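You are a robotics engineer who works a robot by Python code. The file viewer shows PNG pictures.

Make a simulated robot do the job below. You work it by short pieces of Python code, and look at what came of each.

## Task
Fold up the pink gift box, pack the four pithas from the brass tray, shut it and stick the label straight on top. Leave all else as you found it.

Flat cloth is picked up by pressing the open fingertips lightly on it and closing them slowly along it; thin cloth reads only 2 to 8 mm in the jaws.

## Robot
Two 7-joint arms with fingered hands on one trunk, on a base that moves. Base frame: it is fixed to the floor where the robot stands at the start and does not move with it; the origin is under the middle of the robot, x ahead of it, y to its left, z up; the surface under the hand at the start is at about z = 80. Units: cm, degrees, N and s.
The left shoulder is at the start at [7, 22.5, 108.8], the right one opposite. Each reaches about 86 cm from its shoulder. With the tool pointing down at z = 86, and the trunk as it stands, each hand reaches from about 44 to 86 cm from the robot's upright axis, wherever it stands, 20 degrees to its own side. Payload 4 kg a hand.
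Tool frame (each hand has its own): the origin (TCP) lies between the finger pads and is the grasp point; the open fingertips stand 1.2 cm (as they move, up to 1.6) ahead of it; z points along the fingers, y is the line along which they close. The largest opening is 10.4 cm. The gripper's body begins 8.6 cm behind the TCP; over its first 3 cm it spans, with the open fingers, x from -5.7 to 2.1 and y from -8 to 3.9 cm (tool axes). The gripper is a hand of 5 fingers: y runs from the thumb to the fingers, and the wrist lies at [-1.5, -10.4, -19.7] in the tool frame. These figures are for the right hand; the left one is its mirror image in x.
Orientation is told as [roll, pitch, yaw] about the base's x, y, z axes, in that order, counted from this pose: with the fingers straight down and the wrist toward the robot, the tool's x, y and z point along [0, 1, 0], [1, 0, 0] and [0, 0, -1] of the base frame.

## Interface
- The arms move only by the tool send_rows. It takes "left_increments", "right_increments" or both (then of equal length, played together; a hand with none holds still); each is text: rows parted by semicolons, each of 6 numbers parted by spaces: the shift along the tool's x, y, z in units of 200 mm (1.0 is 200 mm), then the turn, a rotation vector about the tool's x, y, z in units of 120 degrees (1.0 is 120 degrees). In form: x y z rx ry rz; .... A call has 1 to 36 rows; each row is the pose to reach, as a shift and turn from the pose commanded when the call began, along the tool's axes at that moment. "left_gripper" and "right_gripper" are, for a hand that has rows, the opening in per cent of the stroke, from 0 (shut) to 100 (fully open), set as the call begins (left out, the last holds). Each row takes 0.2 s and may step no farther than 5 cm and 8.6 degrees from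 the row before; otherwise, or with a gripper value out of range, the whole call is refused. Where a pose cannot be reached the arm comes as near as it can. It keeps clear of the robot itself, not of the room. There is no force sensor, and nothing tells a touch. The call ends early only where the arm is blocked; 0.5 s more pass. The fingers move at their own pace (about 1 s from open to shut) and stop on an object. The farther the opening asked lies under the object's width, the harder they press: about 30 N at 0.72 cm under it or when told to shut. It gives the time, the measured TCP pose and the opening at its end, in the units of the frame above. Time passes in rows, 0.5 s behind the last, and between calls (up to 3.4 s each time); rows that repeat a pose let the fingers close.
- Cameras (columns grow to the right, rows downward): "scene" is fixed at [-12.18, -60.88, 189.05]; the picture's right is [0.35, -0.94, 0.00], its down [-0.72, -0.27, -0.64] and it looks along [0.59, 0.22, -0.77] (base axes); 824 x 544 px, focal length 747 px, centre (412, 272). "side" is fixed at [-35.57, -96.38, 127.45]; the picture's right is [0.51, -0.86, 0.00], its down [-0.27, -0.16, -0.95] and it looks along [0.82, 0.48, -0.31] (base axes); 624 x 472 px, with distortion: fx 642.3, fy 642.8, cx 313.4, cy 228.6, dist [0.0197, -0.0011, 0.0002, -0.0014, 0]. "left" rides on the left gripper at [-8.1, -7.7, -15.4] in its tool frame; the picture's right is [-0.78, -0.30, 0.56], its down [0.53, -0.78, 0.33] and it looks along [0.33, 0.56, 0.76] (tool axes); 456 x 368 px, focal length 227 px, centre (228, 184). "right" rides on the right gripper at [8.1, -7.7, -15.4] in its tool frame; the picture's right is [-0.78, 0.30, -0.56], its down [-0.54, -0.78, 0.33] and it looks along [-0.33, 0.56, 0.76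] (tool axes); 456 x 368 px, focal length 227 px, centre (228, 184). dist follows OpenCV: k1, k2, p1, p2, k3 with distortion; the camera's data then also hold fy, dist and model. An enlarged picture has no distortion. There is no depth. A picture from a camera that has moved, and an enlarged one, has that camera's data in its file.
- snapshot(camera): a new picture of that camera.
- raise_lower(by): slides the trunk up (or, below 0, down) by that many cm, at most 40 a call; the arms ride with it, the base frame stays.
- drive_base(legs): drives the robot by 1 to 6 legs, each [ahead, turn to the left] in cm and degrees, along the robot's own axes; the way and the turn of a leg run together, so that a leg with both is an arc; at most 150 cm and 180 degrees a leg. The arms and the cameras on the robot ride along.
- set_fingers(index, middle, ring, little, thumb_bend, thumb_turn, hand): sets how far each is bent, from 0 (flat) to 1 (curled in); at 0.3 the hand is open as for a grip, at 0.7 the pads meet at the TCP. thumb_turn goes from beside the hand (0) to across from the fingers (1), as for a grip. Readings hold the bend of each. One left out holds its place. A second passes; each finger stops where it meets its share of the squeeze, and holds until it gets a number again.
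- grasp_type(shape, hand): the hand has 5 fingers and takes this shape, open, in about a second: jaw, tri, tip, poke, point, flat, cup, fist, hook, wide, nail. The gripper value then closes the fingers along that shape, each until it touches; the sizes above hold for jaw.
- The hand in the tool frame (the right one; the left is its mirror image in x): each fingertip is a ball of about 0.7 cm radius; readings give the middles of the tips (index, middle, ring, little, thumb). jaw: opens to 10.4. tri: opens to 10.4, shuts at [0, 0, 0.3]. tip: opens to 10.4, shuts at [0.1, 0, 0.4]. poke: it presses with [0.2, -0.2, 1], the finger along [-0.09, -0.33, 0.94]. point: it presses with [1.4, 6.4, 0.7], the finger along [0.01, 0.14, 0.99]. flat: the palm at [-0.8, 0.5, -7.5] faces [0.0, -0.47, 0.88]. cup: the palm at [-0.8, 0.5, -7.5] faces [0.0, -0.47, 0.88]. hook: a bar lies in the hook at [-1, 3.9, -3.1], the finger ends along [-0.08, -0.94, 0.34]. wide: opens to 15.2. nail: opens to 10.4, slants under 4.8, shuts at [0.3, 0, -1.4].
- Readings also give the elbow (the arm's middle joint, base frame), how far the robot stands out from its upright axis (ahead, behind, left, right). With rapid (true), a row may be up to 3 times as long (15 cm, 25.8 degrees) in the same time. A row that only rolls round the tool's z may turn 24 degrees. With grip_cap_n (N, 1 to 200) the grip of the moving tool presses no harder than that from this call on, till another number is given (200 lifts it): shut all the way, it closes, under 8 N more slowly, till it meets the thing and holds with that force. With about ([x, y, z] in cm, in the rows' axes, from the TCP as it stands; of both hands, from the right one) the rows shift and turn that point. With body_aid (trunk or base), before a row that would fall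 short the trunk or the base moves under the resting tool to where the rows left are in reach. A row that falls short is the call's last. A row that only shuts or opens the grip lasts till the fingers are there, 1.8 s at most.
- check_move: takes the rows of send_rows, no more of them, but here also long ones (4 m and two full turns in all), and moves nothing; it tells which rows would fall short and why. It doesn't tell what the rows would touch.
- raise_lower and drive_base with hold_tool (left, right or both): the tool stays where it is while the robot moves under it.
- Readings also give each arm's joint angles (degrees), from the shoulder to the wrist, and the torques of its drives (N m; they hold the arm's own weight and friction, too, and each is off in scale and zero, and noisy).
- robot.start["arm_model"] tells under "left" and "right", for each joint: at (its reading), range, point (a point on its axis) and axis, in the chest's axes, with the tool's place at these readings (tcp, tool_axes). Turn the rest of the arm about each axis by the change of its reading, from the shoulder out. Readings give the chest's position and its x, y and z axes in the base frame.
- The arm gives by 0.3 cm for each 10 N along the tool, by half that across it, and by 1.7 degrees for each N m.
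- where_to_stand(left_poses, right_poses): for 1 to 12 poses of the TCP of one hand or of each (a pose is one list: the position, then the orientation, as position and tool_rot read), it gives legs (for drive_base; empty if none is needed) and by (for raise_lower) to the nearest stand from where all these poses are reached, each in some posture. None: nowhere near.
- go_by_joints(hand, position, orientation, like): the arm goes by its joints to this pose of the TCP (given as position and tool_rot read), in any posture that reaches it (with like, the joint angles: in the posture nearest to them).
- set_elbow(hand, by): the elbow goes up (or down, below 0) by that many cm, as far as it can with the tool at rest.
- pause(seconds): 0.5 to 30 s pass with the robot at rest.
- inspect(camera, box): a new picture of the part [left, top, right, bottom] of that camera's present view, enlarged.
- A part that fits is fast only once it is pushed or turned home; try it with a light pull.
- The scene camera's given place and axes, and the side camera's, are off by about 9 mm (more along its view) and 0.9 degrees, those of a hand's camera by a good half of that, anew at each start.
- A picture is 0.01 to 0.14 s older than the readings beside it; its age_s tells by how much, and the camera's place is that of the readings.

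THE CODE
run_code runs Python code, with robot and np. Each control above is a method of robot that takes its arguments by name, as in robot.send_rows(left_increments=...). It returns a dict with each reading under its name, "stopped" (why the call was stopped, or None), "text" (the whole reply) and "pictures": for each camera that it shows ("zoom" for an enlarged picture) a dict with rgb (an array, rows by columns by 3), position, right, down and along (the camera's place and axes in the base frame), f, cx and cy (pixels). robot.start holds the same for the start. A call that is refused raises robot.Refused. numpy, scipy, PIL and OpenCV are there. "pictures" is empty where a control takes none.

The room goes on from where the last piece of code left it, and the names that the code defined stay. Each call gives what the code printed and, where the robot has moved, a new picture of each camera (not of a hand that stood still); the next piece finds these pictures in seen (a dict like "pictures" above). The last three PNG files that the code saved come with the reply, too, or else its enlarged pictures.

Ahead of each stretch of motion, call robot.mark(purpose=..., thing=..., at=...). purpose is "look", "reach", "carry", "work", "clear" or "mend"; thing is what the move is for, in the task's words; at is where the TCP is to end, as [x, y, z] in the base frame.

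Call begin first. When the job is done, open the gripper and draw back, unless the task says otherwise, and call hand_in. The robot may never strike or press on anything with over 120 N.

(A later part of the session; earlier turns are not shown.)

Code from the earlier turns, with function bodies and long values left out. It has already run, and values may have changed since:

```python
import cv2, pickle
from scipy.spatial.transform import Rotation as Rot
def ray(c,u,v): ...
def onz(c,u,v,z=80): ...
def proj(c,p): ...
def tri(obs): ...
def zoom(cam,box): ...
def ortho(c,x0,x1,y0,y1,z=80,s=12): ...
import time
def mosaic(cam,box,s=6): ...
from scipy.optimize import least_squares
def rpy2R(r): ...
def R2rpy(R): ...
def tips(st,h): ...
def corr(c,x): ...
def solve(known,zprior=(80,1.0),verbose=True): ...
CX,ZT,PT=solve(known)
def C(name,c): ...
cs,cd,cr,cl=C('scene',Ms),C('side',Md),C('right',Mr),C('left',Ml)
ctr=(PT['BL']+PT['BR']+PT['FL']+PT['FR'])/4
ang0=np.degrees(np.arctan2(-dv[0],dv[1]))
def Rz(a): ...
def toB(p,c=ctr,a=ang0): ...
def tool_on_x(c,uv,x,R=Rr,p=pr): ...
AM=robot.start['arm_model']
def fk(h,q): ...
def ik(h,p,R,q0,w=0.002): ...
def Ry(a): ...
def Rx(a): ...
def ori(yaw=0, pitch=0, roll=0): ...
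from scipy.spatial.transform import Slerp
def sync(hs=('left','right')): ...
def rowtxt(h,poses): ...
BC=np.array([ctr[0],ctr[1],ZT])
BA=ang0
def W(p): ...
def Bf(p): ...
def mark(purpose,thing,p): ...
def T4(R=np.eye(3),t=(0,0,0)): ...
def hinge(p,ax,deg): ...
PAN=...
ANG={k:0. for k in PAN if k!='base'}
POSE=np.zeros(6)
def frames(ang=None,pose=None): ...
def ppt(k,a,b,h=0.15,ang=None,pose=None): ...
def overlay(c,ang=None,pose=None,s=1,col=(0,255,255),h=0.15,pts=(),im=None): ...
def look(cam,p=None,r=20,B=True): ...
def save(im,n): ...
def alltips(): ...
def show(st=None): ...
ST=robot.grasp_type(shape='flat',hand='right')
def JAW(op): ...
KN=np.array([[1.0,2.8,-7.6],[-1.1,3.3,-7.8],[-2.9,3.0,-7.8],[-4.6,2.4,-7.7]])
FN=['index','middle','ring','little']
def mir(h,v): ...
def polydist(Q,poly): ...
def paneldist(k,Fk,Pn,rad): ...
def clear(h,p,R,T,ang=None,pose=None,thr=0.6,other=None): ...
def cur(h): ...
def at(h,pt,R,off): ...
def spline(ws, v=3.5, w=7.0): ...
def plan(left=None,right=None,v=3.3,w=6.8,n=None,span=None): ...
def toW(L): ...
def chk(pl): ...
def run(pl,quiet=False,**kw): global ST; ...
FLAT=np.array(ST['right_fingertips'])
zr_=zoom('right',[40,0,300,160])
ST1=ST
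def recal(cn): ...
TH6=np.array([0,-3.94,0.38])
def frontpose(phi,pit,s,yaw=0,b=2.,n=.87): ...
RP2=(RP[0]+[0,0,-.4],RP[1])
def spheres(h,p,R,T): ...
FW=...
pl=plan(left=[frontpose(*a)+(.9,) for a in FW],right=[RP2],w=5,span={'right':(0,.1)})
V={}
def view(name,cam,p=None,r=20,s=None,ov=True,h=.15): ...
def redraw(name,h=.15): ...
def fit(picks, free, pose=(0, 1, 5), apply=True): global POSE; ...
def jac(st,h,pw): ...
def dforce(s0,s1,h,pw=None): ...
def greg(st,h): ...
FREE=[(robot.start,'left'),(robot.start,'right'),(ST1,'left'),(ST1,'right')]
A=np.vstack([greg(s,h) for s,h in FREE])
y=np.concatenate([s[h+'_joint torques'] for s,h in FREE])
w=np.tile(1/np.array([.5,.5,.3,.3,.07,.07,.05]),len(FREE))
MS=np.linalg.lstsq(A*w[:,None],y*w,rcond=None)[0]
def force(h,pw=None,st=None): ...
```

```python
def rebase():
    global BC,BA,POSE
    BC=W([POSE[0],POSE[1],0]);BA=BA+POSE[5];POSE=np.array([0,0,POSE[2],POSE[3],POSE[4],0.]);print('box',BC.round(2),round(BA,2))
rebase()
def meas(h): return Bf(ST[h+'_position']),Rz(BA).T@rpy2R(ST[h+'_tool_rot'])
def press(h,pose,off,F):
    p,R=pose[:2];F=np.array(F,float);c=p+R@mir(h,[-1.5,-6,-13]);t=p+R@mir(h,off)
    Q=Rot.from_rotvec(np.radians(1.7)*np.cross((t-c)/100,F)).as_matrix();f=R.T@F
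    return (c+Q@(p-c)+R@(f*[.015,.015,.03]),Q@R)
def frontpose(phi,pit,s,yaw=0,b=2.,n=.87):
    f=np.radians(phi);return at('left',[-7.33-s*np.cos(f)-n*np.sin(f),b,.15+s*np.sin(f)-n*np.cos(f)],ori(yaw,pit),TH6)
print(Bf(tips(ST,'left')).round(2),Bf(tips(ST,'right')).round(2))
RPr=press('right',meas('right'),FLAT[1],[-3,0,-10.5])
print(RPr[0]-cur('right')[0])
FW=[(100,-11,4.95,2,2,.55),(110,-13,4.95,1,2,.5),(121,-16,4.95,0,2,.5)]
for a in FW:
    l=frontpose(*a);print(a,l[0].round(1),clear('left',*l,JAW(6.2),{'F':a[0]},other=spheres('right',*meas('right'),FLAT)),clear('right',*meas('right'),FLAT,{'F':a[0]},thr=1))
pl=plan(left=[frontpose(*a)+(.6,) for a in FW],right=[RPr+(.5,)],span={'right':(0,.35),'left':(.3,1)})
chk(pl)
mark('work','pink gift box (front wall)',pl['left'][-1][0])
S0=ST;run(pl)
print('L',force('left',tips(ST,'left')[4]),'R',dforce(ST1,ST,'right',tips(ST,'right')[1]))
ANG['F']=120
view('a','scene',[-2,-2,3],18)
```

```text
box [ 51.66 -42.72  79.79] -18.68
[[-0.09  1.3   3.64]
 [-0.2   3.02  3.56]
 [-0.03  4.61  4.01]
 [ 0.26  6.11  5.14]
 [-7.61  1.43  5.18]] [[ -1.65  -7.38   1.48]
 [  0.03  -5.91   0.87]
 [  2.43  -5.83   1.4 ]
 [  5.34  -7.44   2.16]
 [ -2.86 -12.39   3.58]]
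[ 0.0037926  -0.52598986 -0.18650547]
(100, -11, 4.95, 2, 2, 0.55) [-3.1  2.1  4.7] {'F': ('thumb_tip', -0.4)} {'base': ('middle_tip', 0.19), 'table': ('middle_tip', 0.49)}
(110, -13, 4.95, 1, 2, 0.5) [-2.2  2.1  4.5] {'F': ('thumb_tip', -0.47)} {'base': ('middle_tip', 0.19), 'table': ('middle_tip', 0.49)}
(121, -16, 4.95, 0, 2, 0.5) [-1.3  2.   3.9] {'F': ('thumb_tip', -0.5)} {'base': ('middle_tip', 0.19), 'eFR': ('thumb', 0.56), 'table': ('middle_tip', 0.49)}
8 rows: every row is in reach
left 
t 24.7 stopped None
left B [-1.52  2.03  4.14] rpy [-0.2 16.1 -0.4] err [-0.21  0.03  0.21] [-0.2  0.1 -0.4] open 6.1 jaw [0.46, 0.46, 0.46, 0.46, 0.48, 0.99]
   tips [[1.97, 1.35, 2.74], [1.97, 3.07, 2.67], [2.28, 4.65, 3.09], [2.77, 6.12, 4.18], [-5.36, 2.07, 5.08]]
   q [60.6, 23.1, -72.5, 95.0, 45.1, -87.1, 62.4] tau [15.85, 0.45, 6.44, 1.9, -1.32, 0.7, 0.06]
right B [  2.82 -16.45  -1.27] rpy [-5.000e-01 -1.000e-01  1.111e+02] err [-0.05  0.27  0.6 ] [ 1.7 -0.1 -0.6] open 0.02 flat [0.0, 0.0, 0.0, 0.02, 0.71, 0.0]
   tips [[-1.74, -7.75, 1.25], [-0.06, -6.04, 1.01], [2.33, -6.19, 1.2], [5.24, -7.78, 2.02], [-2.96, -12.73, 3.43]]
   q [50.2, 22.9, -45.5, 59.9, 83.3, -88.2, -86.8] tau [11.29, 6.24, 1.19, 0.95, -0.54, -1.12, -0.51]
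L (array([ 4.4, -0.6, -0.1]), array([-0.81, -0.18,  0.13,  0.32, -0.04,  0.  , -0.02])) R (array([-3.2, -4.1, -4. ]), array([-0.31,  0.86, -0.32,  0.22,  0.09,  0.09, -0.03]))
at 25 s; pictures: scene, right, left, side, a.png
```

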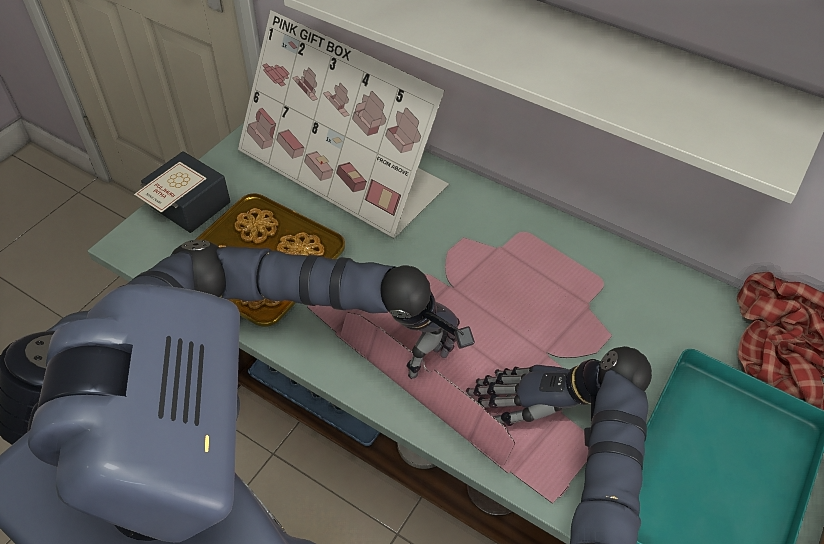

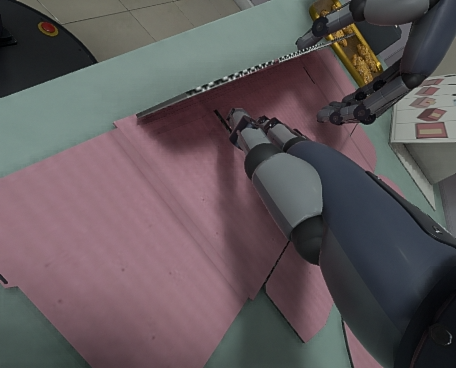

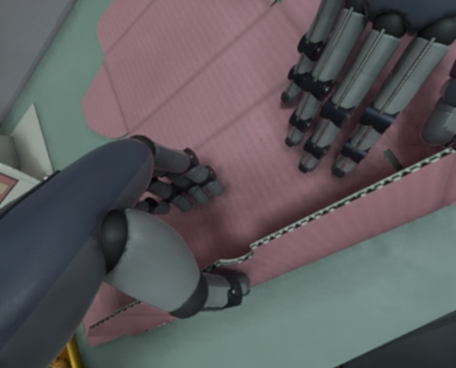

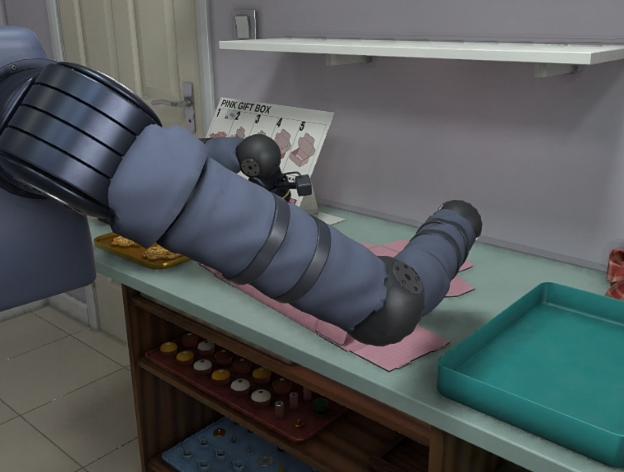

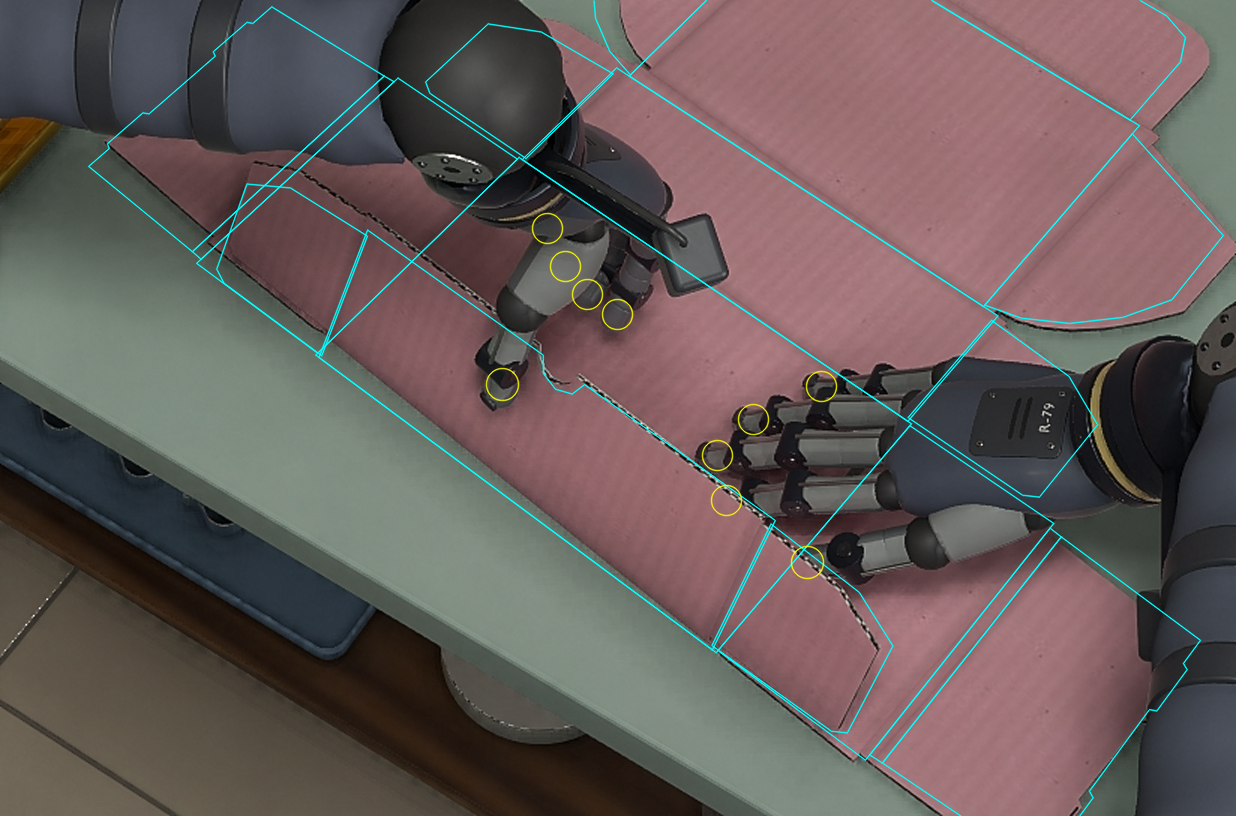

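```python
fit([('a','wR',(20.7,-17.03),(1186,310)),('a','lid',(28.45,-10.5),(1158,133)),('a','lid',(14.8,-10.5),(997,313)),('a','lid',(14.8,10.5),(650,68)),('a','iL',(-6.5,27.03),(107,145)),('a','oR',(-7.2,-19.17),(855,761)),
('a','eFR',(-12.78,-17.97,.15),(878,648)),('a','eFR',(-7.9,-17.97,.15),(839,729)),('a','F',(-14.57,-1.15,.15),(579,376)),('a','eFL',(-12.78,17.97,.15),(253,162))],['F','eFR','eFL'])
redraw('a');rebase();show()
print('table edge',Bf([42.71,-15.43,ZT]).round(1),Bf([34.97,-56.88,ZT]).round(1),'card',Bf(PT['c_card']).round(1),'teal',Bf([68.5,-80,84]).round(1),Bf([34.2,-73.2,84.6]).round(1),'robot',Bf([-1.24,-30.18,117.8]).round(1))
```

```text
pose [ 0.48  0.08  0.    0.    0.   -2.33] {'F': 115.4, 'eFR': 3.0, 'eFL': -0.3} res [0.1  0.1  0.21 0.02 0.19 0.12 0.12 0.06 0.14 0.26]
box [ 52.14 -42.8   79.79] -21.01
t 24.7 stopped None
left B [-2.08  1.87  4.14] rpy [-0.2 16.1  1.9] err [-0.21  0.02  0.21] [-0.2  0.1 -0.4] open 6.1 jaw [0.46, 0.46, 0.46, 0.46, 0.48, 0.99]
   tips [[1.44, 1.34, 2.74], [1.37, 3.06, 2.67], [1.62, 4.65, 3.09], [2.05, 6.14, 4.18], [-5.92, 1.75, 5.08]]
   q [60.6, 23.1, -72.5, 95.0, 45.1, -87.1, 62.4] tau [15.85, 0.45, 6.44, 1.9, -1.32, 0.7, 0.06]
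right B [  3.   -16.42  -1.27] rpy [-5.000e-01 -1.000e-01  1.134e+02] err [-0.06  0.27  0.6 ] [ 1.7 -0.1 -0.6] open 0.02 flat [0.0, 0.0, 0.0, 0.02, 0.71, 0.0]
   tips [[-1.9, -7.91, 1.25], [-0.29, -6.14, 1.01], [2.11, -6.19, 1.2], [5.07, -7.65, 2.02], [-2.92, -12.94, 3.43]]
   q [50.2, 22.9, -45.5, 59.9, 83.3, -88.2, -86.8] tau [11.29, 6.24, 1.19, 0.95, -0.54, -1.12, -0.51]
table edge [-18.6  22.2   0. ] [-11.  -19.3   0. ] card [16.1 26.9  0.4] teal [ 28.6 -28.9   4.2] [ -5.9 -34.8   4.8] robot [-54.4  -7.4  38. ]
at 25 s; pictures: a.png
```

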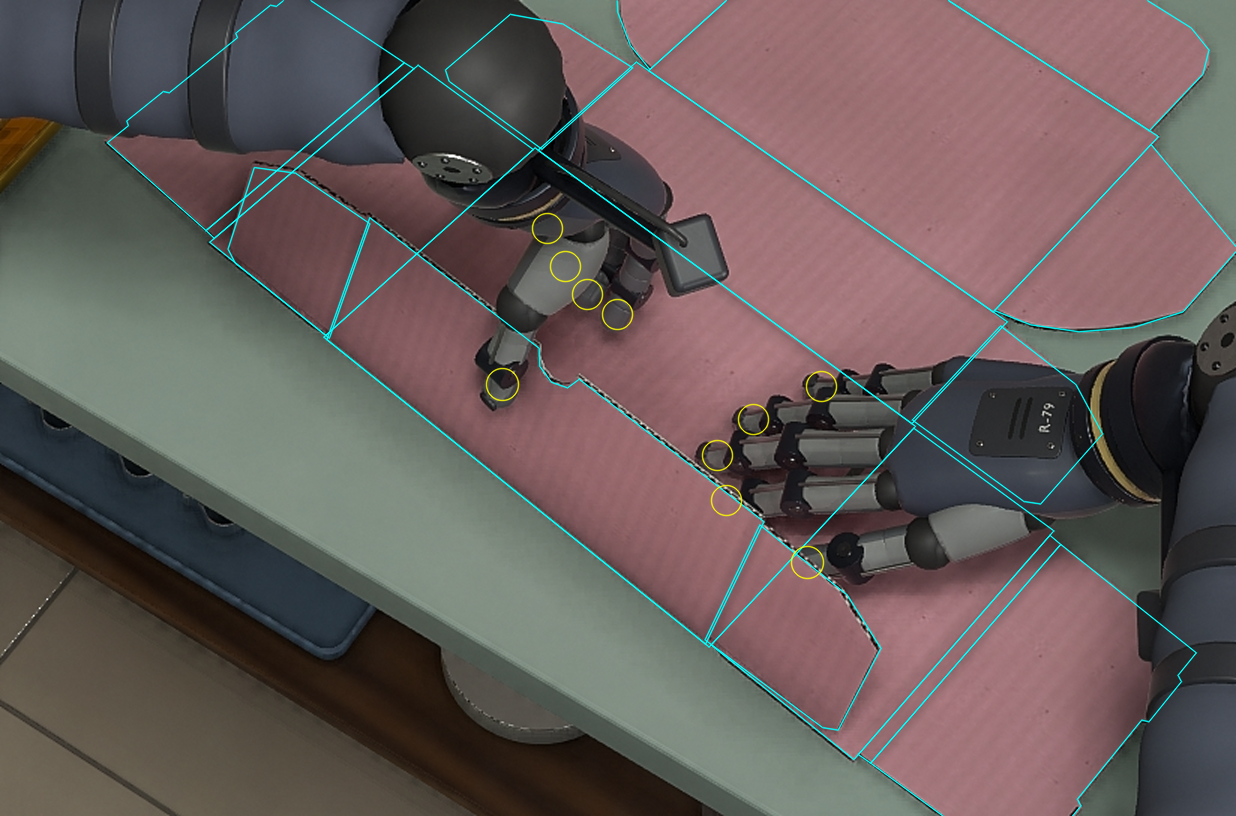

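```python
BC0=np.array([ctr[0],ctr[1],ZT]);BA0=ang0
def fromB0(pose):
    p,R=pose[:2];return (Bf(BC0+Rz(BA0)@np.array(p,float)),Rz(BA0-BA)@R)+tuple(pose[2:])
TUB=[np.array([68.5,-80.0]),np.array([33.5,-72.5])]
def tubclear(h,p,R,T):
    N,Pn,rad=spheres(h,np.array(p,float),R,T);Pw=Pn@Rz(BA).T+BC;d=TUB[1]-TUB[0];n=np.array([-d[1],d[0]])/np.linalg.norm(d);n*=np.sign(n[1])
    e=np.maximum((Pw[:,:2]-TUB[0])@n-1.0,0);x=np.hypot(e,np.maximum(Pw[:,2]-84.6,0))-rad;i=x.argmin();return N[i],round(float(x[i]),1)
RH=fromB0(at('right',[21,-21.5,3.5],ori(72,0),FLAT[1]))
LP=(np.array([-7.33,2,4.6]),ori(0,0))
pl=plan(left=[LP+(1.,)],right=[at('right',[2,-8,4],ori(108),FLAT[1])+(1.5,),at('right',[13,-17,6],ori(88),FLAT[1]),RH+(2.5,)],span={'left':(0,.6)})
chk(pl)
print([tubclear('right',*r_,FLAT) for r_ in pl['right']])
print([clear('right',*r_,FLAT,thr=.4) for r_ in pl['right']])
mark('reach','pink gift box (front wall and lid)',RH[0])
run(pl)
ANG['F']=90;ANG['eFR']=0;ANG['eFL']=0
view('a','scene',[-2,-2,3],18)
```

```text
11 rows: right hand would fall short: row 10, 11 (row 10: the arm is stretched; short by 0.8 cm and 1.0 degrees; the last pose is in reach with the trunk moved by -10.0 cm; with body_aid the robot looks for a place from which the rows are in reach)
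left 
[('cam', 9.1), ('cam', 10.1), ('thumbbase', 10.7), ('thumbbase', 10.2), ('thumbbase', 9.0), ('thumbbase', 7.9), ('thumbbase', 7.0), ('little', 6.2), ('little', 4.7), ('little', 3.1), ('little', 2.3)]
[{'base': ('middle_tip', -0.11), 'table': ('middle_tip', 0.19)}, {}, {}, {}, {}, {}, {}, {}, {}, {}, {}]
t 27.8 stopped None
left B [-7.26  2.16  4.7 ] rpy [0.1 0.2 0.3] err [0.07 0.16 0.1 ] [0.1 0.2 0.3] open 6.41 jaw [0.46, 0.46, 0.46, 0.46, 0.44, 1.0]
   tips [[-3.51, 1.53, 4.31], [-3.51, 3.26, 4.24], [-3.34, 4.84, 4.75], [-3.19, 6.3, 5.93], [-11.19, 2.09, 4.43]]
   q [55.4, 31.0, -78.2, 117.7, 24.9, -88.0, 75.4] tau [12.05, 0.27, 5.67, 3.4, -0.7, 0.25, -0.08]
right B [ 15.91 -29.53   2.4 ] rpy [-0.1  0.1 80.8] err [-2.03  0.21  1.09] [-0.1 -0.1  3. ] open 0.02 flat [0.0, 0.01, 0.0, 0.02, 0.71, 0.0]
   tips [[16.38, -19.71, 4.9], [18.63, -19.23, 4.34], [20.68, -20.42, 4.81], [22.44, -23.01, 5.64], [12.83, -23.39, 7.11]]
   q [72.6, 17.1, -41.2, 7.2, 82.7, -79.6, -95.7] tau [18.87, 3.65, 1.37, 2.55, 0.76, -0.06, -0.12]
at 28 s; pictures: scene, right, left, side, a.png
```

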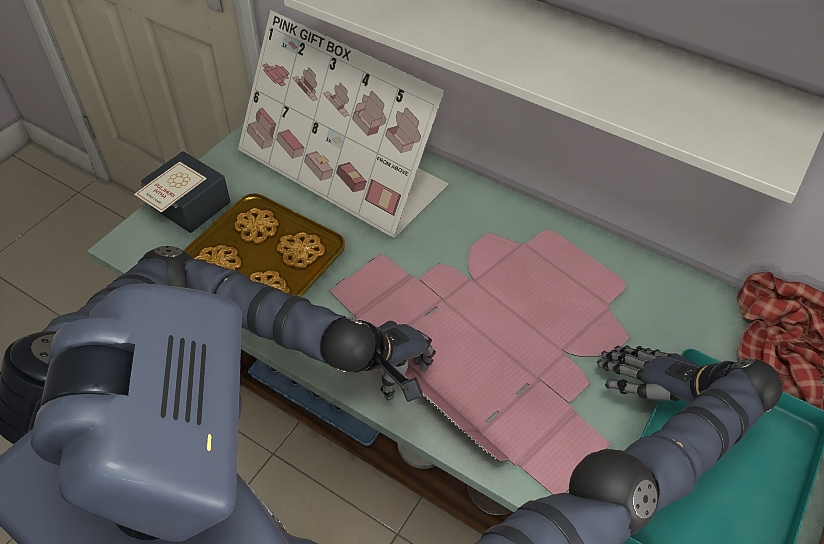

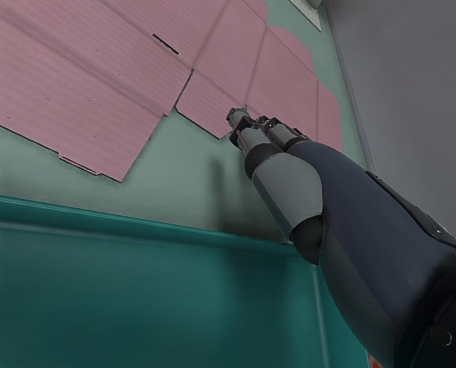

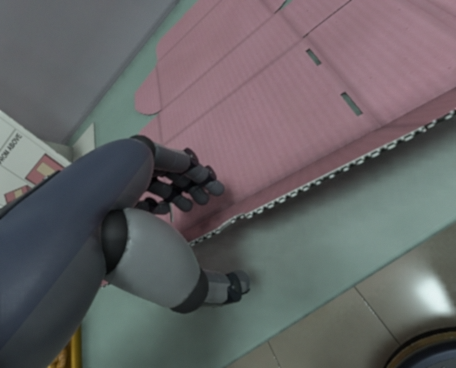

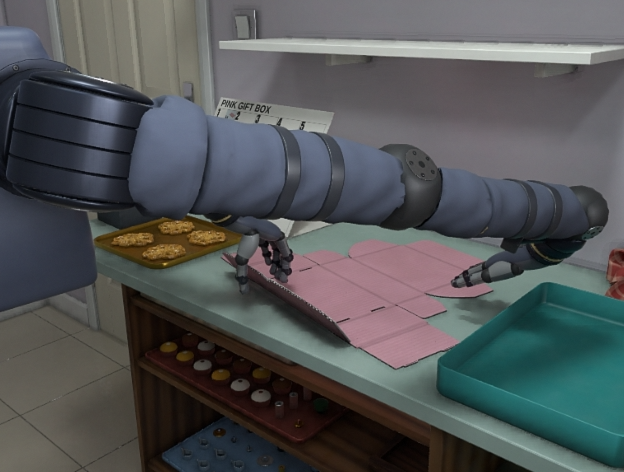

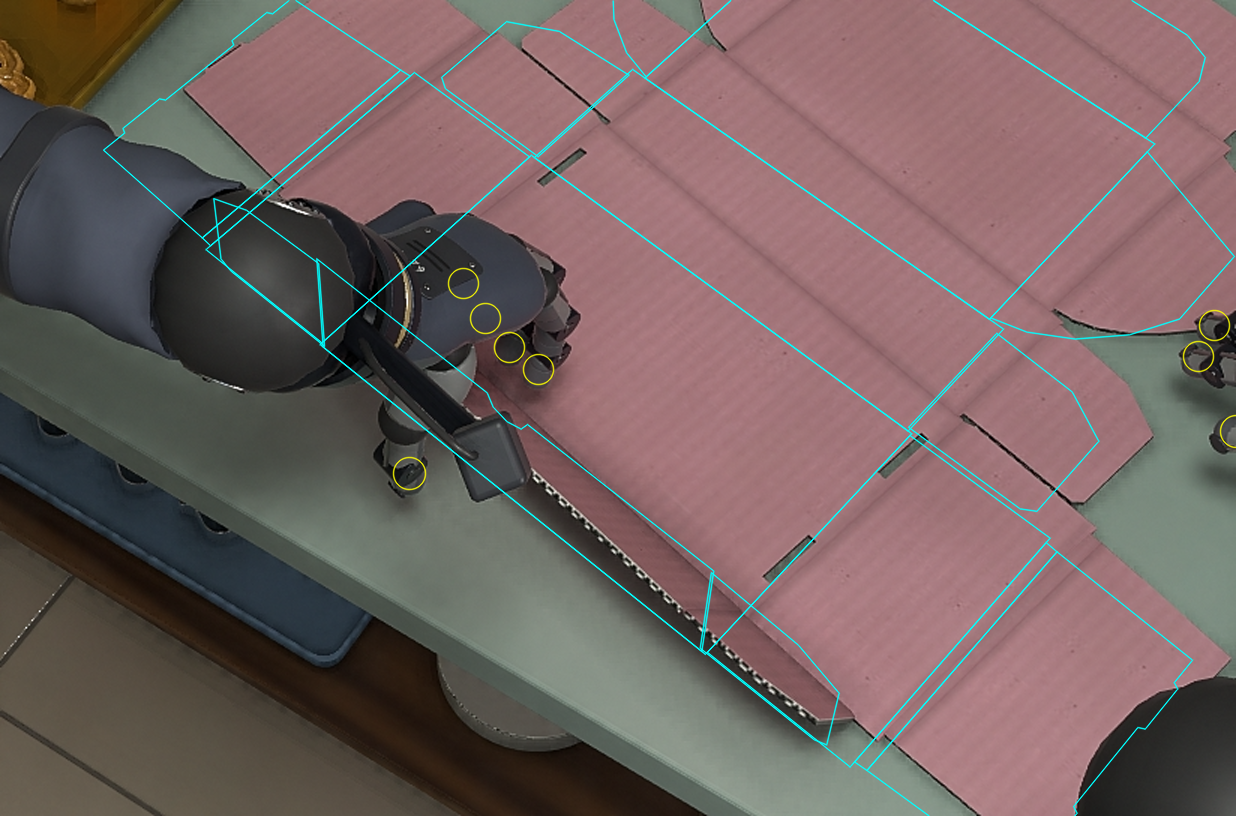

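```python
def chk(pl):
    k={}
    for h,L in pl.items():
        if len(L)>36: L=[L[int(round(i))] for i in np.linspace(0,len(L)-1,36)]
        k[h+'_increments']=rowtxt(h,toW(L))
    t=robot.check_move(**k)['text'];ok=t.startswith('every row is in reach')
    print(len(next(iter(pl.values()))),'rows:','ok' if ok else t[:700].split('fingertips')[0]);return ok
print(ST['text'][-900:])
ANG['F']=60
fit([('a','lid',(28.45,-10.5),(1231,151)),('a','lid',(14.8,-10.5),(1057,311)),('a','lid',(14.8,10.5),(725,51)),('a','base',(7.33,11.35),(608,123)),('a','base',(7.33,-11.35),(961,415)),('a','iL',(-6.5,27.03),(184,90)),('a','oR',(-7.2,-19.17),(875,740)),('a','oR',(7.2,-19.17),(1096,530)),('a','eKR',(12.72,-17.97),(1153,437)),
('a','eFR',(-12.78,-17.97,.15),(816,722)),('a','eFR',(-7.9,-17.97,.15),(853,718))],['F'])
rebase();show()
view('a','scene',[4,-2,3],26);view('b','side',[-5,-2,3],14);view('c','left')
```

```text
[-0.1, 0.1, 59.8]
right_opening: 0.02
right_shape: flat
right_bend: [0.0, 0.01, 0.0, 0.02, 0.71, 0.0]
right_fingertips: [[1.1, 9.76, -2.51], [-1.04, 10.59, -1.95], [-3.26, 9.75, -2.42], [-5.41, 7.47, -3.24], [4.01, 5.56, -4.72]]
right_joint angles: [72.6, 17.1, -41.2, 7.2, 82.7, -79.6, -95.7]
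right_joint torques: [18.87, 3.65, 1.37, 2.55, 0.76, -0.06, -0.12]
right_elbow: [26.66, -70.24, 109.62]
right hand out of reach, approached as far as the arm can: row 10 (row 10: the arm is stretched; short by 0.8 cm and 1.0 degrees)
left joints allow a turn about the tool's z of: [240.0, -90.0]
right joints allow a turn about the tool's z of: [0.0, 0.0]
trunk travel left (down, up): [-67.3, 26.7]
robot x, y, heading: [-1.35, -30.05, -15.8]
stands out: [76.1, 27.0, 44.5, 45.0]
chest position: [-1.14, -30.2, 117.62]
chest axes: [[0.962, -0.2731, -0.0001], [0.2731, 0.962, 0.0003], [0.0, -0.0003, 1.0]]
pose [ 3.1  -0.77  0.    0.    0.   -4.42] {'F': 57.2} res [0.14 0.23 0.04 0.03 0.05 0.08 0.11 0.02 0.06 0.04 0.29]
box [ 54.76 -44.63  79.79] -25.42
t 27.8 stopped None
left B [-10.55   2.13   4.7 ] rpy [0.1 0.2 4.7] err [0.06 0.17 0.1 ] [0.1 0.2 0.3] open 6.41 jaw [0.46, 0.46, 0.46, 0.46, 0.44, 1.0]
   tips [[-6.76, 1.79, 4.31], [-6.89, 3.5, 4.24], [-6.85, 5.09, 4.75], [-6.81, 6.57, 5.93], [-14.47, 1.76, 4.43]]
   q [55.4, 31.0, -78.2, 117.7, 24.9, -88.0, 75.4] tau [12.05, 0.27, 5.67, 3.4, -0.7, 0.25, -0.08]
right B [ 14.99 -27.68   2.4 ] rpy [-0.1  0.1 85.2] err [-2.04  0.05  1.09] [-0.1 -0.1  3. ] open 0.02 flat [0.0, 0.01, 0.0, 0.02, 0.71, 0.0]
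   tips [[14.7, -17.86, 4.9], [16.9, -17.21, 4.34], [19.05, -18.23, 4.81], [21.0, -20.68, 5.64], [11.45, -21.8, 7.11]]
   q [72.6, 17.1, -41.2, 7.2, 82.7, -79.6, -95.7] tau [18.87, 3.65, 1.37, 2.55, 0.76, -0.06, -0.12]
at 28 s; pictures: a.png, b.png, c.png
```

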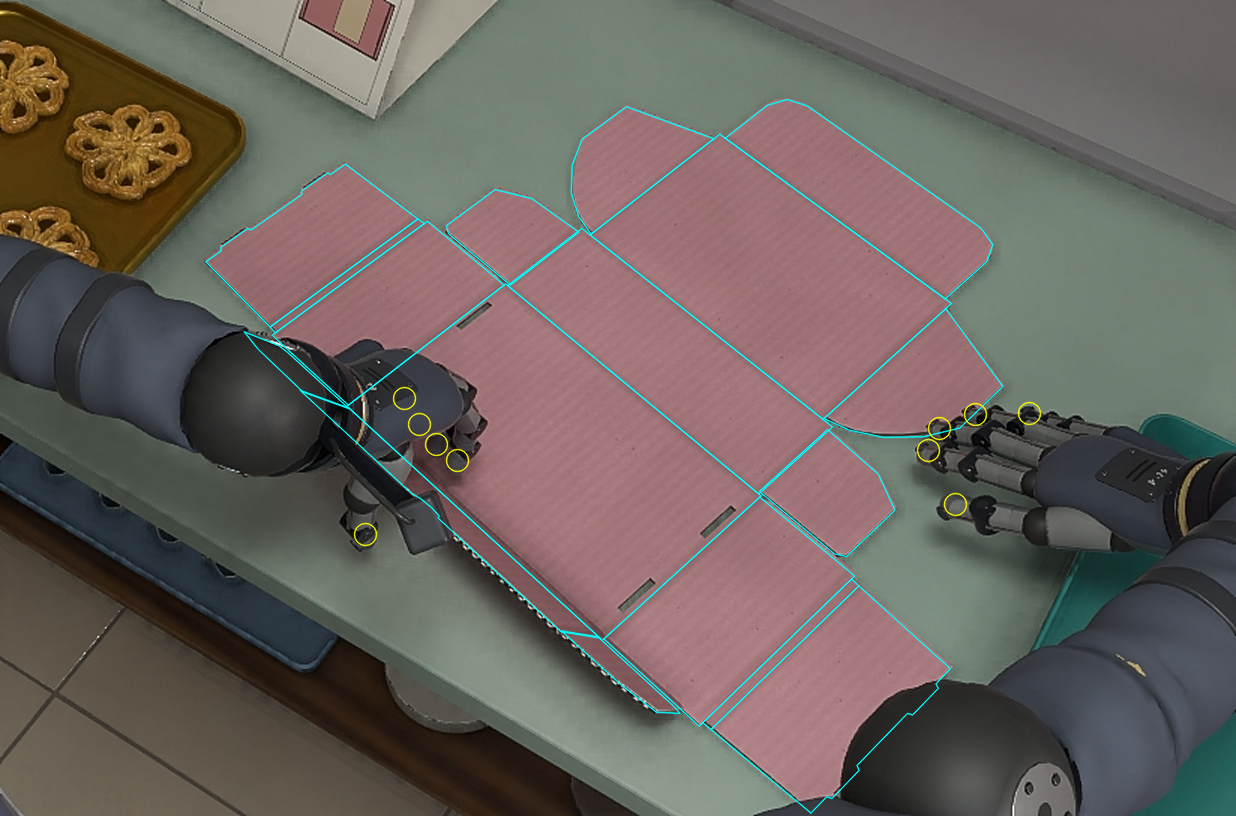

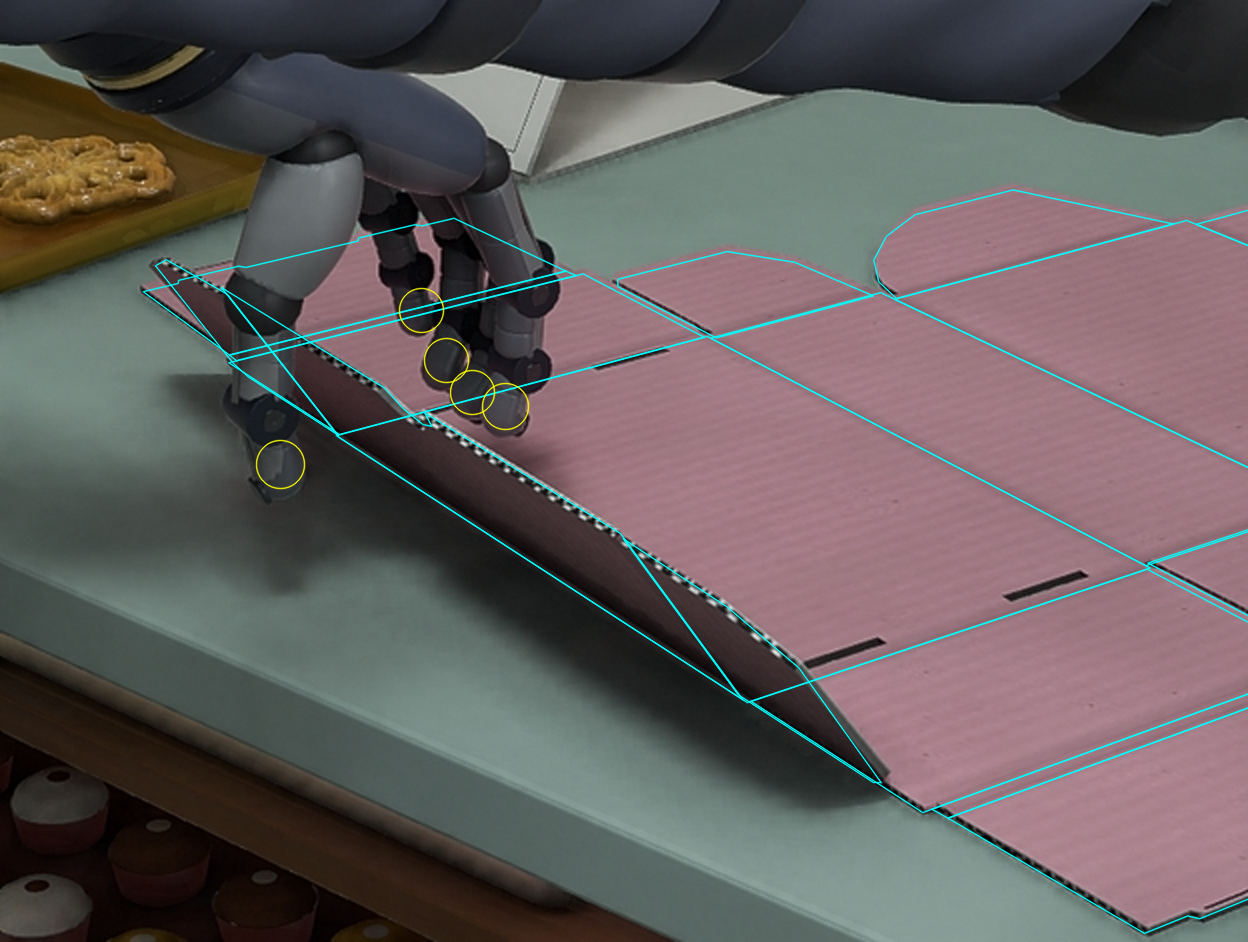

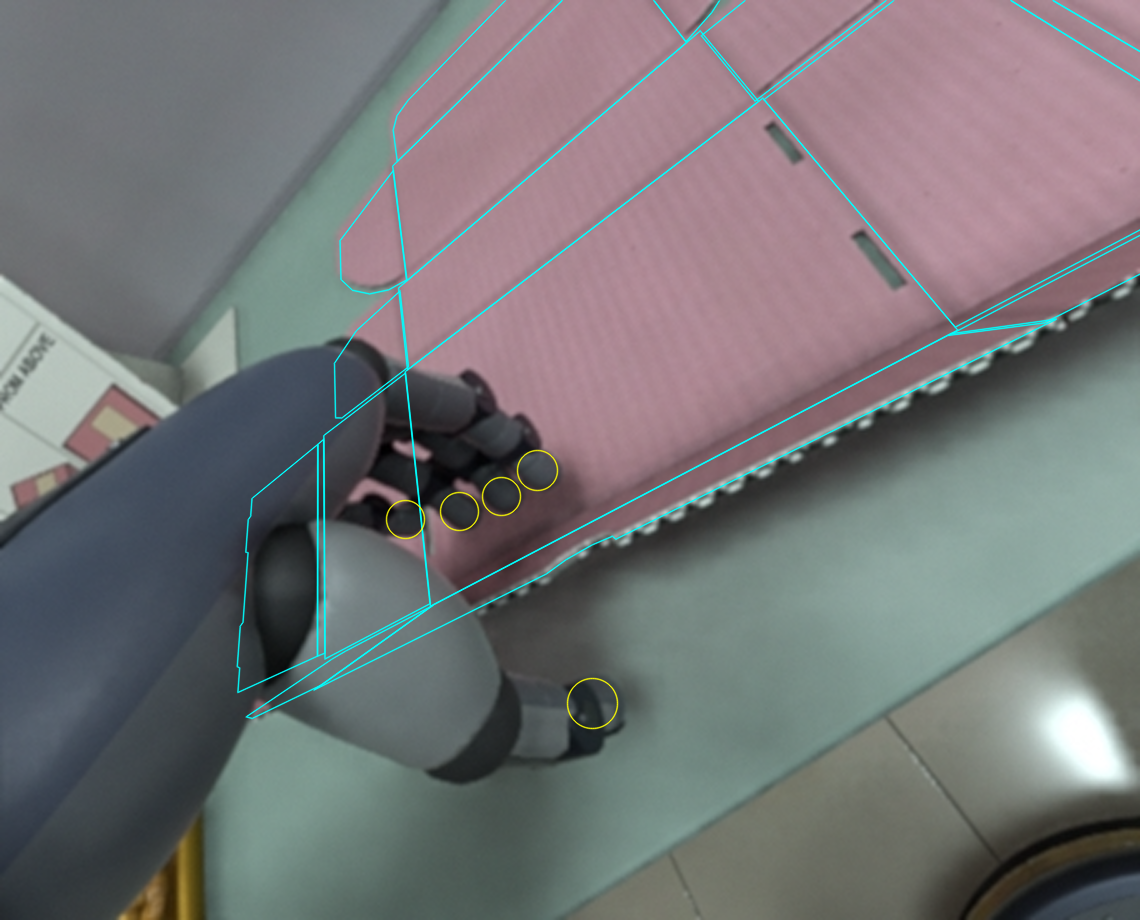

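```python
from scipy.optimize import minimize
sync(['right'])
print('free-air force offset L',force('left',tips(ST,'left')[4]))
LEN={'F':22.6,'K':22.6,'lid':21,'tuck':20}
for n in 'LR': LEN.update({'eF'+n:6.8,'eK'+n:6.8,'o'+n:14.4,'r'+n:13.8,'i'+n:13.7,'w'+n:13})
KS={k:0.2/22.6*v for k,v in LEN.items()}
def cen(poly):
    P=np.array(poly);x,y=P.T;cr=x*np.roll(y,-1)-np.roll(x,-1)*y;A=cr.sum()/2
    return abs(A),np.array([((x+np.roll(x,-1))*cr).sum()/6/A,((y+np.roll(y,-1))*cr).sum()/6/A,.15,1])
CEN={k:cen(v[3]) for k,v in PAN.items()}
def fhinge(p,ax,deg):
    x,y,z=ax;t=np.radians(deg);Kx=np.array([[0,-z,y],[z,0,-x],[-y,x,0.]]);R=np.eye(3)+np.sin(t)*Kx+(1-np.cos(t))*Kx@Kx
    T=np.eye(4);T[:3,:3]=R;q=np.array([p[0],p[1],.15]);T[:3,3]=q-R@q;return T
hinge=fhinge
VERT={k:np.array([[a,b,.15,1] for a,b in v[3]]) for k,v in PAN.items()}
def settle(A,rest,free,Pn,rad,panels,lim=None,extra=None):
    F0=frames(A,np.zeros(6));near={k:np.where(paneldist(k,F0[k],Pn,rad)<2.5)[0] for k in panels}
    def E(x):
        a=dict(A);a.update(zip(free,x));F={'base':np.eye(4)}
        for k,(par,p,ax,_) in PAN.items():
            if par and k in panels: F[k]=F[par]@fhinge(p,ax,a[k])
        e=0
        for k in free: e+=.5*KS[k]*np.radians(a[k]-rest[k])**2
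        for k in panels:
            e+=4.6e-4*CEN[k][0]*(F[k]@CEN[k][1])[2]/100
            e+=.3*(np.minimum((VERT[k]@F[k].T)[:,2]-.15,0)**2).sum()
            i=near[k]
            if len(i): e+=.3*(np.minimum(paneldist(k,F[k],Pn[i],rad[i]),0)**2).sum()
        if extra: e+=extra(F,a)
        return e*100
    x0=np.array([A[k] for k in free]);bd=[(max(x-12,(lim or {}).get(k,(-180,180))[0]),min(x+12,(lim or {}).get(k,(-180,180))[1])) for k,x in zip(free,x0)]
    s=minimize(E,x0,method='L-BFGS-B',bounds=bd,options={'maxiter':60,'eps':1e-4});a=dict(A);a.update(zip(free,s.x));return a
def sim(h,ws,T,A,rest,free,panels,other=None,step=.4,lim=None,extra=None,pr=True,Ts=None):
    A=dict(A);rest=dict(rest)
    for j in range(1,len(ws)):
        (p0,Q0),(p1,Q1)=ws[j-1][:2],ws[j][:2];sl=Slerp([0,1],Rot.from_matrix([Q0,Q1]))
        T0,T1=(Ts[j-1],Ts[j]) if Ts else (T,T)
        n=int(np.abs(spheres(h,p1,Q1,T1)[1]-spheres(h,p0,Q0,T0)[1])[:45].max()/step)+1
        for u in np.arange(1,n+1)/n:
            N,Pn,rad=spheres(h,p0+(p1-p0)*u,sl(u).as_matrix(),T0+(T1-T0)*u)
            if other is not None: N=N+['o_'+x for x in other[0]];Pn=np.vstack([Pn,other[1]]);rad=np.concatenate([rad,other[2]])
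            A=settle(A,rest,free,Pn,rad,panels,lim,extra)
            for k in free: rest[k]=np.clip(rest[k],A[k]-58,A[k]+58)
        F=frames(A,np.zeros(6));con={}
        for k in panels:
            d=paneldist(k,F[k],Pn,rad)
            for i in np.where(d<0.005)[0]: con[k+':'+N[i]]=round(con.get(k+':'+N[i],0)-60*min(d[i],0),1)
        if pr: print(j,{k:int(round(A[k])) for k in free},{k:float(v) for k,v in con.items()},'low %.1f'%(Pn[:,2]-rad)[:len(Pn)-(len(other[1]) if other else 0)].min())
    return A,rest
REST={k:0. for k in ANG};REST['F']=57.5
LH=(np.array([-7.6,-2.5,.6]),ori(0,0));oth=spheres('left',*LH,JAW(8.5))
def kpose(K,r,b,yaw,pit,n=.85,fi=0):
    f=np.radians(K);return at('right',[7.33+r*np.cos(f)+n*np.sin(f),b,.15+r*np.sin(f)-n*np.cos(f)],ori(yaw,pit),FLAT[fi])
KW=[at('right',[18.3,-18,1.35],ori(75,8),FLAT[0]),at('right',[18.3,-14,1.35],ori(75,8),FLAT[0]),kpose(15,11,-11.5,80,14),kpose(30,10.5,-9,86,16),kpose(50,9.5,-8,95,12),kpose(70,8.5,-7,105,6,1.4),kpose(90,7.5,-6.5,112,0,1.8),kpose(110,6.8,-6.5,115,-4,1.2),kpose(130,6.5,-6.5,118,-8),kpose(147,6.3,-6.5,120,-10),kpose(162,6.3,-6.5,120,-10)]
t=time.time();A0=dict(ANG);A0.update(K=2,lid=0,wR=22)
A,rs=sim('right',KW,FLAT,A0,REST,['K','lid','wR','eKR'],['K','lid','wR','eKR','wL','tuck','eKL'],other=oth);print(time.time()-t)
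print([clear('right',*k,FLAT,thr=-9,other=oth) for k in KW])
```

```text
free-air force offset L (array([-1.2, -0.4,  2.2]), array([-1.22, -0.49,  0.19,  0.11, -0.03,  0.04, -0.07]))
1 {'K': 8, 'lid': 2, 'wR': 20, 'eKR': 0} {'wR:middle': 0.7} low 0.6
2 {'K': 14, 'lid': 2, 'wR': 24, 'eKR': 0} {'wR:index': 1.0} low 1.5
3 {'K': 0, 'lid': 0, 'wR': 0, 'eKR': 0} {} low 4.0
4 {'K': 0, 'lid': 0, 'wR': 0, 'eKR': 0} {} low 6.2
5 {'K': 0, 'lid': 0, 'wR': 0, 'eKR': 0} {} low 6.9
6 {'K': 0, 'lid': 0, 'wR': 0, 'eKR': 0} {} low 6.8
7 {'K': 0, 'lid': 0, 'wR': 0, 'eKR': 0} {} low 6.0
8 {'K': 0, 'lid': 0, 'wR': 0, 'eKR': 0} {} low 4.6
9 {'K': 0, 'lid': 0, 'wR': 0, 'eKR': 0} {} low 3.2
10 {'K': 0, 'lid': 0, 'wR': 0, 'eKR': 0} {} low 1.8
10.711049556732178
[{}, {}, {}, {}, {}, {}, {}, {}, {}, {}, {}]
at 28 s; pictures: none, as the robot has not moved
```

```python
def settle(A,rest,free,Pn,rad,panels,lim=None,extra=None):
    F0=frames(A,np.zeros(6));near={k:np.where(paneldist(k,F0[k],Pn,rad)<1.8)[0] for k in panels}
    sg={k:np.sign(((Pn[near[k]]-F0[k][:3,3])@F0[k][:3,:3])[:,2]-.15) for k in panels}
    def E(x):
        a=dict(A);a.update(zip(free,x));F={'base':np.eye(4)}
        for k,(par,p,ax,_) in PAN.items():
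            if par and k in panels: F[k]=F[par]@fhinge(p,ax,a[k])
        e=0
        for k in free: e+=.5*KS[k]*np.radians(a[k]-rest[k])**2
        for k in panels:
            e+=4.6e-4*CEN[k][0]*(F[k]@CEN[k][1])[2]/100
            e+=.3*(np.minimum((VERT[k]@F[k].T)[:,2]-.15,0)**2).sum()
            i=near[k]
            if len(i):
                Q=(Pn[i]-F[k][:3,3])@F[k][:3,:3];dp=polydist(Q[:,:2],PAN[k][3]);z=sg[k]*(Q[:,2]-.15)-.15
                d=np.where(z>0,np.hypot(dp,z),dp+np.where(dp<rad[i],z,0))-rad[i]
                e+=.3*(np.minimum(d,0)**2).sum()
        if extra: e+=extra(F,a)
        return e*100
    x0=np.array([A[k] for k in free]);bd=[(max(x-6,(lim or {}).get(k,(-180,180))[0]),min(x+6,(lim or {}).get(k,(-180,180))[1])) for k,x in zip(free,x0)]
    s=minimize(E,x0,method='L-BFGS-B',bounds=bd,options={'maxiter':60,'eps':1e-4});a=dict(A);a.update(zip(free,s.x));return a
t=time.time()
A,rs=sim('right',KW,FLAT,A0,REST,['K','lid','wR','eKR'],['K','lid','wR','eKR','wL','tuck','eKL'],other=oth,step=.3);print(time.time()-t,rs['K'])
```

```text
1 {'K': 8, 'lid': 2, 'wR': 20, 'eKR': 0} {'wR:middle': 0.7} low 0.6
2 {'K': 14, 'lid': 2, 'wR': 24, 'eKR': 0} {'wR:index': 1.0} low 1.5
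3 {'K': 33, 'lid': 3, 'wR': 22, 'eKR': -1} {'lid:index': 1.7, 'wR:index': 8.4, 'wR:thumb_tip': 22.8} low 4.0
4 {'K': 48, 'lid': 17, 'wR': 9, 'eKR': 0} {'lid:index': 0.3, 'wR:index': 1.4, 'wR:palm': 0.2} low 6.2
5 {'K': 62, 'lid': 32, 'wR': -26, 'eKR': 0} {'lid:index_tip': 0.3, 'wR:palm': 4.1, 'wR:thumbbase': 5.8} low 6.9
6 {'K': 82, 'lid': 19, 'wR': -44, 'eKR': 0} {'K:index_tip': 5.2, 'lid:index_tip': 6.4, 'wR:palm': 9.0, 'wR:thumbbase': 7.3, 'wR:thumb_tip': 21.0} low 6.8
7 {'K': 105, 'lid': -2, 'wR': -51, 'eKR': 0} {'K:index_tip': 15.3, 'lid:index_tip': 2.5, 'wR:palm': 8.0, 'wR:thumbbase': 5.2, 'wR:thumb': 0.3, 'wR:thumb_tip': 30.2} low 6.0
8 {'K': 127, 'lid': -23, 'wR': -59, 'eKR': 0} {'K:index_tip': 23.6, 'wR:palm': 12.8, 'wR:thumbbase': 3.1, 'wR:thumb': 11.4, 'wR:thumb_tip': 42.0} low 4.6
9 {'K': 144, 'lid': -41, 'wR': -63, 'eKR': 0} {'K:index_tip': 23.1, 'wR:palm': 15.9, 'wR:thumb': 18.6, 'wR:thumb_tip': 42.0} low 3.2
10 {'K': 160, 'lid': -58, 'wR': -64, 'eKR': 1} {'K:index_tip': 13.9, 'K:middle_tip': 6.1, 'wR:palm': 18.5, 'wR:thumb': 20.4, 'wR:thumb_tip': 42.0} low 1.8
25.25552248954773 101.90341415759855
at 28 s; pictures: none, as the robot has not moved
```

```python
AX=np.array([0,.79,.613]);AX/=np.linalg.norm(AX)
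def ori2(yaw,pit,rho=0,h='right'): return ori(yaw,pit)@Rot.from_rotvec(AX*np.radians(rho)*(1 if h=='right' else -1)).as_matrix()
print((ori2(90,0,20)@(FLAT[4]-FLAT[0])).round(2),(ori2(90,0,0)@(FLAT[4]-FLAT[0])).round(2),(ori2(90,0,-20)@(FLAT[4]-FLAT[0])).round(2))
SG=-1 if (ori2(90,0,20)@(FLAT[4]-FLAT[0]))[2]>(ori2(90,0,0)@(FLAT[4]-FLAT[0]))[2] else 1
def ori2(yaw,pit,rho=0,h='right'): return ori(yaw,pit)@Rot.from_rotvec(AX*np.radians(rho)*SG*(1 if h=='right' else -1)).as_matrix()
def ip(p,yaw,pit,rho=0,fi=0): return at('right',p,ori2(yaw,pit,rho),FLAT[fi])
def kpose(K,r,b,yaw,pit,rho=0,n=.85,fi=0):
    f=np.radians(K);return ip([7.33+r*np.cos(f)+n*np.sin(f),b,.15+r*np.sin(f)-n*np.cos(f)],yaw,pit,rho,fi)
KW=[ip([21,-18,1.35],72,3),ip([21,-14,1.35],72,3),ip([21,-13.5,3.5],75,14,12),ip([20.5,-12.5,5.5],79,20,27),ip([19,-8.5,6.2],84,20,32),kpose(50,12,-7,97,15,30,1.2),kpose(70,10.5,-6,108,7,20,1.4),kpose(90,8,-5.5,116,0,8,1.6),kpose(110,6.8,-5.5,118,-4,0,1.1),kpose(130,6.3,-5.5,118,-8),kpose(147,6.3,-5.5,118,-10),kpose(160,6.3,-5.5,118,-10)]
A0=dict(ANG);A0.update(K=2,lid=0,wR=22)
A,rs=sim('right',KW,FLAT,A0,REST,['K','lid','wR','eKR'],['K','lid','wR','eKR','wL','tuck','eKL'],other=oth,step=.3);print(rs['K'])
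for k in KW: print(tubclear('right',*fromB0(k),FLAT),clear('right',*k,FLAT,thr=-9,other=oth),(k[0]+k[1]@[-1.5,-10.4,-19.7]).round(0))
```

```text
[-2.86 -3.43  3.13] [-2.82 -4.04  2.34] [-2.44 -4.61  1.61]
1 {'K': 8, 'lid': 3, 'wR': 19, 'eKR': 0} {'wR:index': 0.6} low 0.5
2 {'K': 12, 'lid': 7, 'wR': 20, 'eKR': 0} {'wR:index': 0.2, 'wR:middle': 0.4} low 2.8
3 {'K': 19, 'lid': 12, 'wR': 19, 'eKR': -1} {'wR:middle': 0.7} low 4.5
4 {'K': 27, 'lid': 17, 'wR': 19, 'eKR': -1} {'wR:middle': 0.2, 'wR:palm': 0.7} low 5.0
5 {'K': 46, 'lid': 17, 'wR': 14, 'eKR': 0} {'wR:thumb_tip': 1.8} low 7.9
6 {'K': 64, 'lid': 24, 'wR': 7, 'eKR': 0} {'wR:thumb_tip': 2.1} low 8.8
7 {'K': 84, 'lid': 19, 'wR': 0, 'eKR': 0} {'lid:thumb_tip': 1.1, 'wR:thumb_tip': 1.1} low 7.5
8 {'K': 107, 'lid': 3, 'wR': 0, 'eKR': 0} {'K:index_tip': 2.9} low 5.9
9 {'K': 130, 'lid': 5, 'wR': 0, 'eKR': 0} {'K:index_tip': 2.9} low 4.5
10 {'K': 146, 'lid': -18, 'wR': 0, 'eKR': 0} {'K:index_tip': 4.4, 'tuck:o_wrist': 0.4} low 3.2
11 {'K': 159, 'lid': -38, 'wR': 0, 'eKR': 1} {'K:index_tip': 6.7, 'lid:o_palm': 1.9} low 2.0
100.98053948906198
('thumbbase', 2.3) {} [ 17. -39.  18.]
('thumbbase', 4.5) {} [ 17. -35.  18.]
('thumbbase', 3.5) {} [ 17. -37.  16.]
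('cam', 1.8) {} [ 18. -37.  16.]
('cam', 2.0) {} [ 18. -33.  17.]
('cam', 6.6) {} [ 20. -30.  21.]
('cam', 12.0) {} [ 21. -26.  25.]
('cam', 14.9) {} [ 20. -22.  26.]
('cam', 16.3) {} [ 17. -21.  26.]
('cam', 16.5) {} [ 14. -20.  25.]
('cam', 16.2) {} [ 13. -19.  25.]
('cam', 15.2) {} [ 12. -19.  24.]
at 28 s; pictures: none, as the robot has not moved
```

```python
hd=-15.85;RC=np.array([-1.2,-30.15,0])
toRob=lambda p:(np.array(p)-RC)@Rz(hd)
c=C('right',zr_);c3,s3=V['c']
for z in (10,20,30,40):
    print(z,[toRob(onz(c,u/2.5,v/2.5,z))[:2].round(0).tolist() for u,v in[(0,68),(110,142)]],[toRob(onz(c3,u/s3,v/s3,z))[:2].round(0).tolist() for u,v in[(1000,890),(1060,838),(1135,818)]])
print('cabinet leg foot',toRob(onz(cs,600,1022,0)).round(1),toRob(onz(cs,583,1012,0)).round(1),'table edge',toRob([42.71,-15.43,80]).round(1),toRob([34.97,-56.88,80]).round(1))
print(toRob(onz(cr,520,920,0)).round(1))
_,Jw=jac(ST,'right',np.zeros(3));print('stretched',np.linalg.norm(Jw[5][1]-Jw[1][1]))
for D,dz in [(6,-6),(7,-8),(5,-9)]:
    sh=np.array([D+7,-22.5,117.7+dz])
    print(D,dz,[round(float(np.linalg.norm(toRob(BC0+Rz(BA0)@(k[0]+k[1]@[-1.5,-10.4,-19.7]))-sh)),1) for k in KW])
```

```text
10 [[-31.0, 32.0], [-23.0, 35.0]] [[25.0, 8.0], [27.0, -0.0], [26.0, -7.0]]
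20 [[-21.0, 25.0], [-14.0, 28.0]] [[26.0, 7.0], [28.0, -0.0], [27.0, -7.0]]
30 [[-11.0, 19.0], [-5.0, 21.0]] [[28.0, 6.0], [30.0, -1.0], [29.0, -6.0]]
40 [[-1.0, 12.0], [4.0, 14.0]] [[30.0, 5.0], [31.0, -1.0], [31.0, -6.0]]
cabinet leg foot [54.7 72.3  0. ] [54.6 73.9  0. ] table edge [38.2 26.2 80. ] [ 42.1 -15.8  80. ]
[ 45.8 -31.5   0. ]
stretched 64.13266584565969
6 -6 [60.8, 60.0, 60.9, 61.3, 60.8, 61.9, 61.5, 60.4, 57.9, 55.3, 53.7, 53.1]
7 -8 [59.5, 58.6, 59.5, 59.8, 59.3, 60.6, 60.3, 59.3, 56.8, 54.1, 52.5, 51.9]
5 -9 [61.2, 60.4, 61.2, 61.5, 61.1, 62.4, 62.2, 61.2, 58.7, 56.1, 54.4, 53.7]
at 28 s; pictures: none, as the robot has not moved
```

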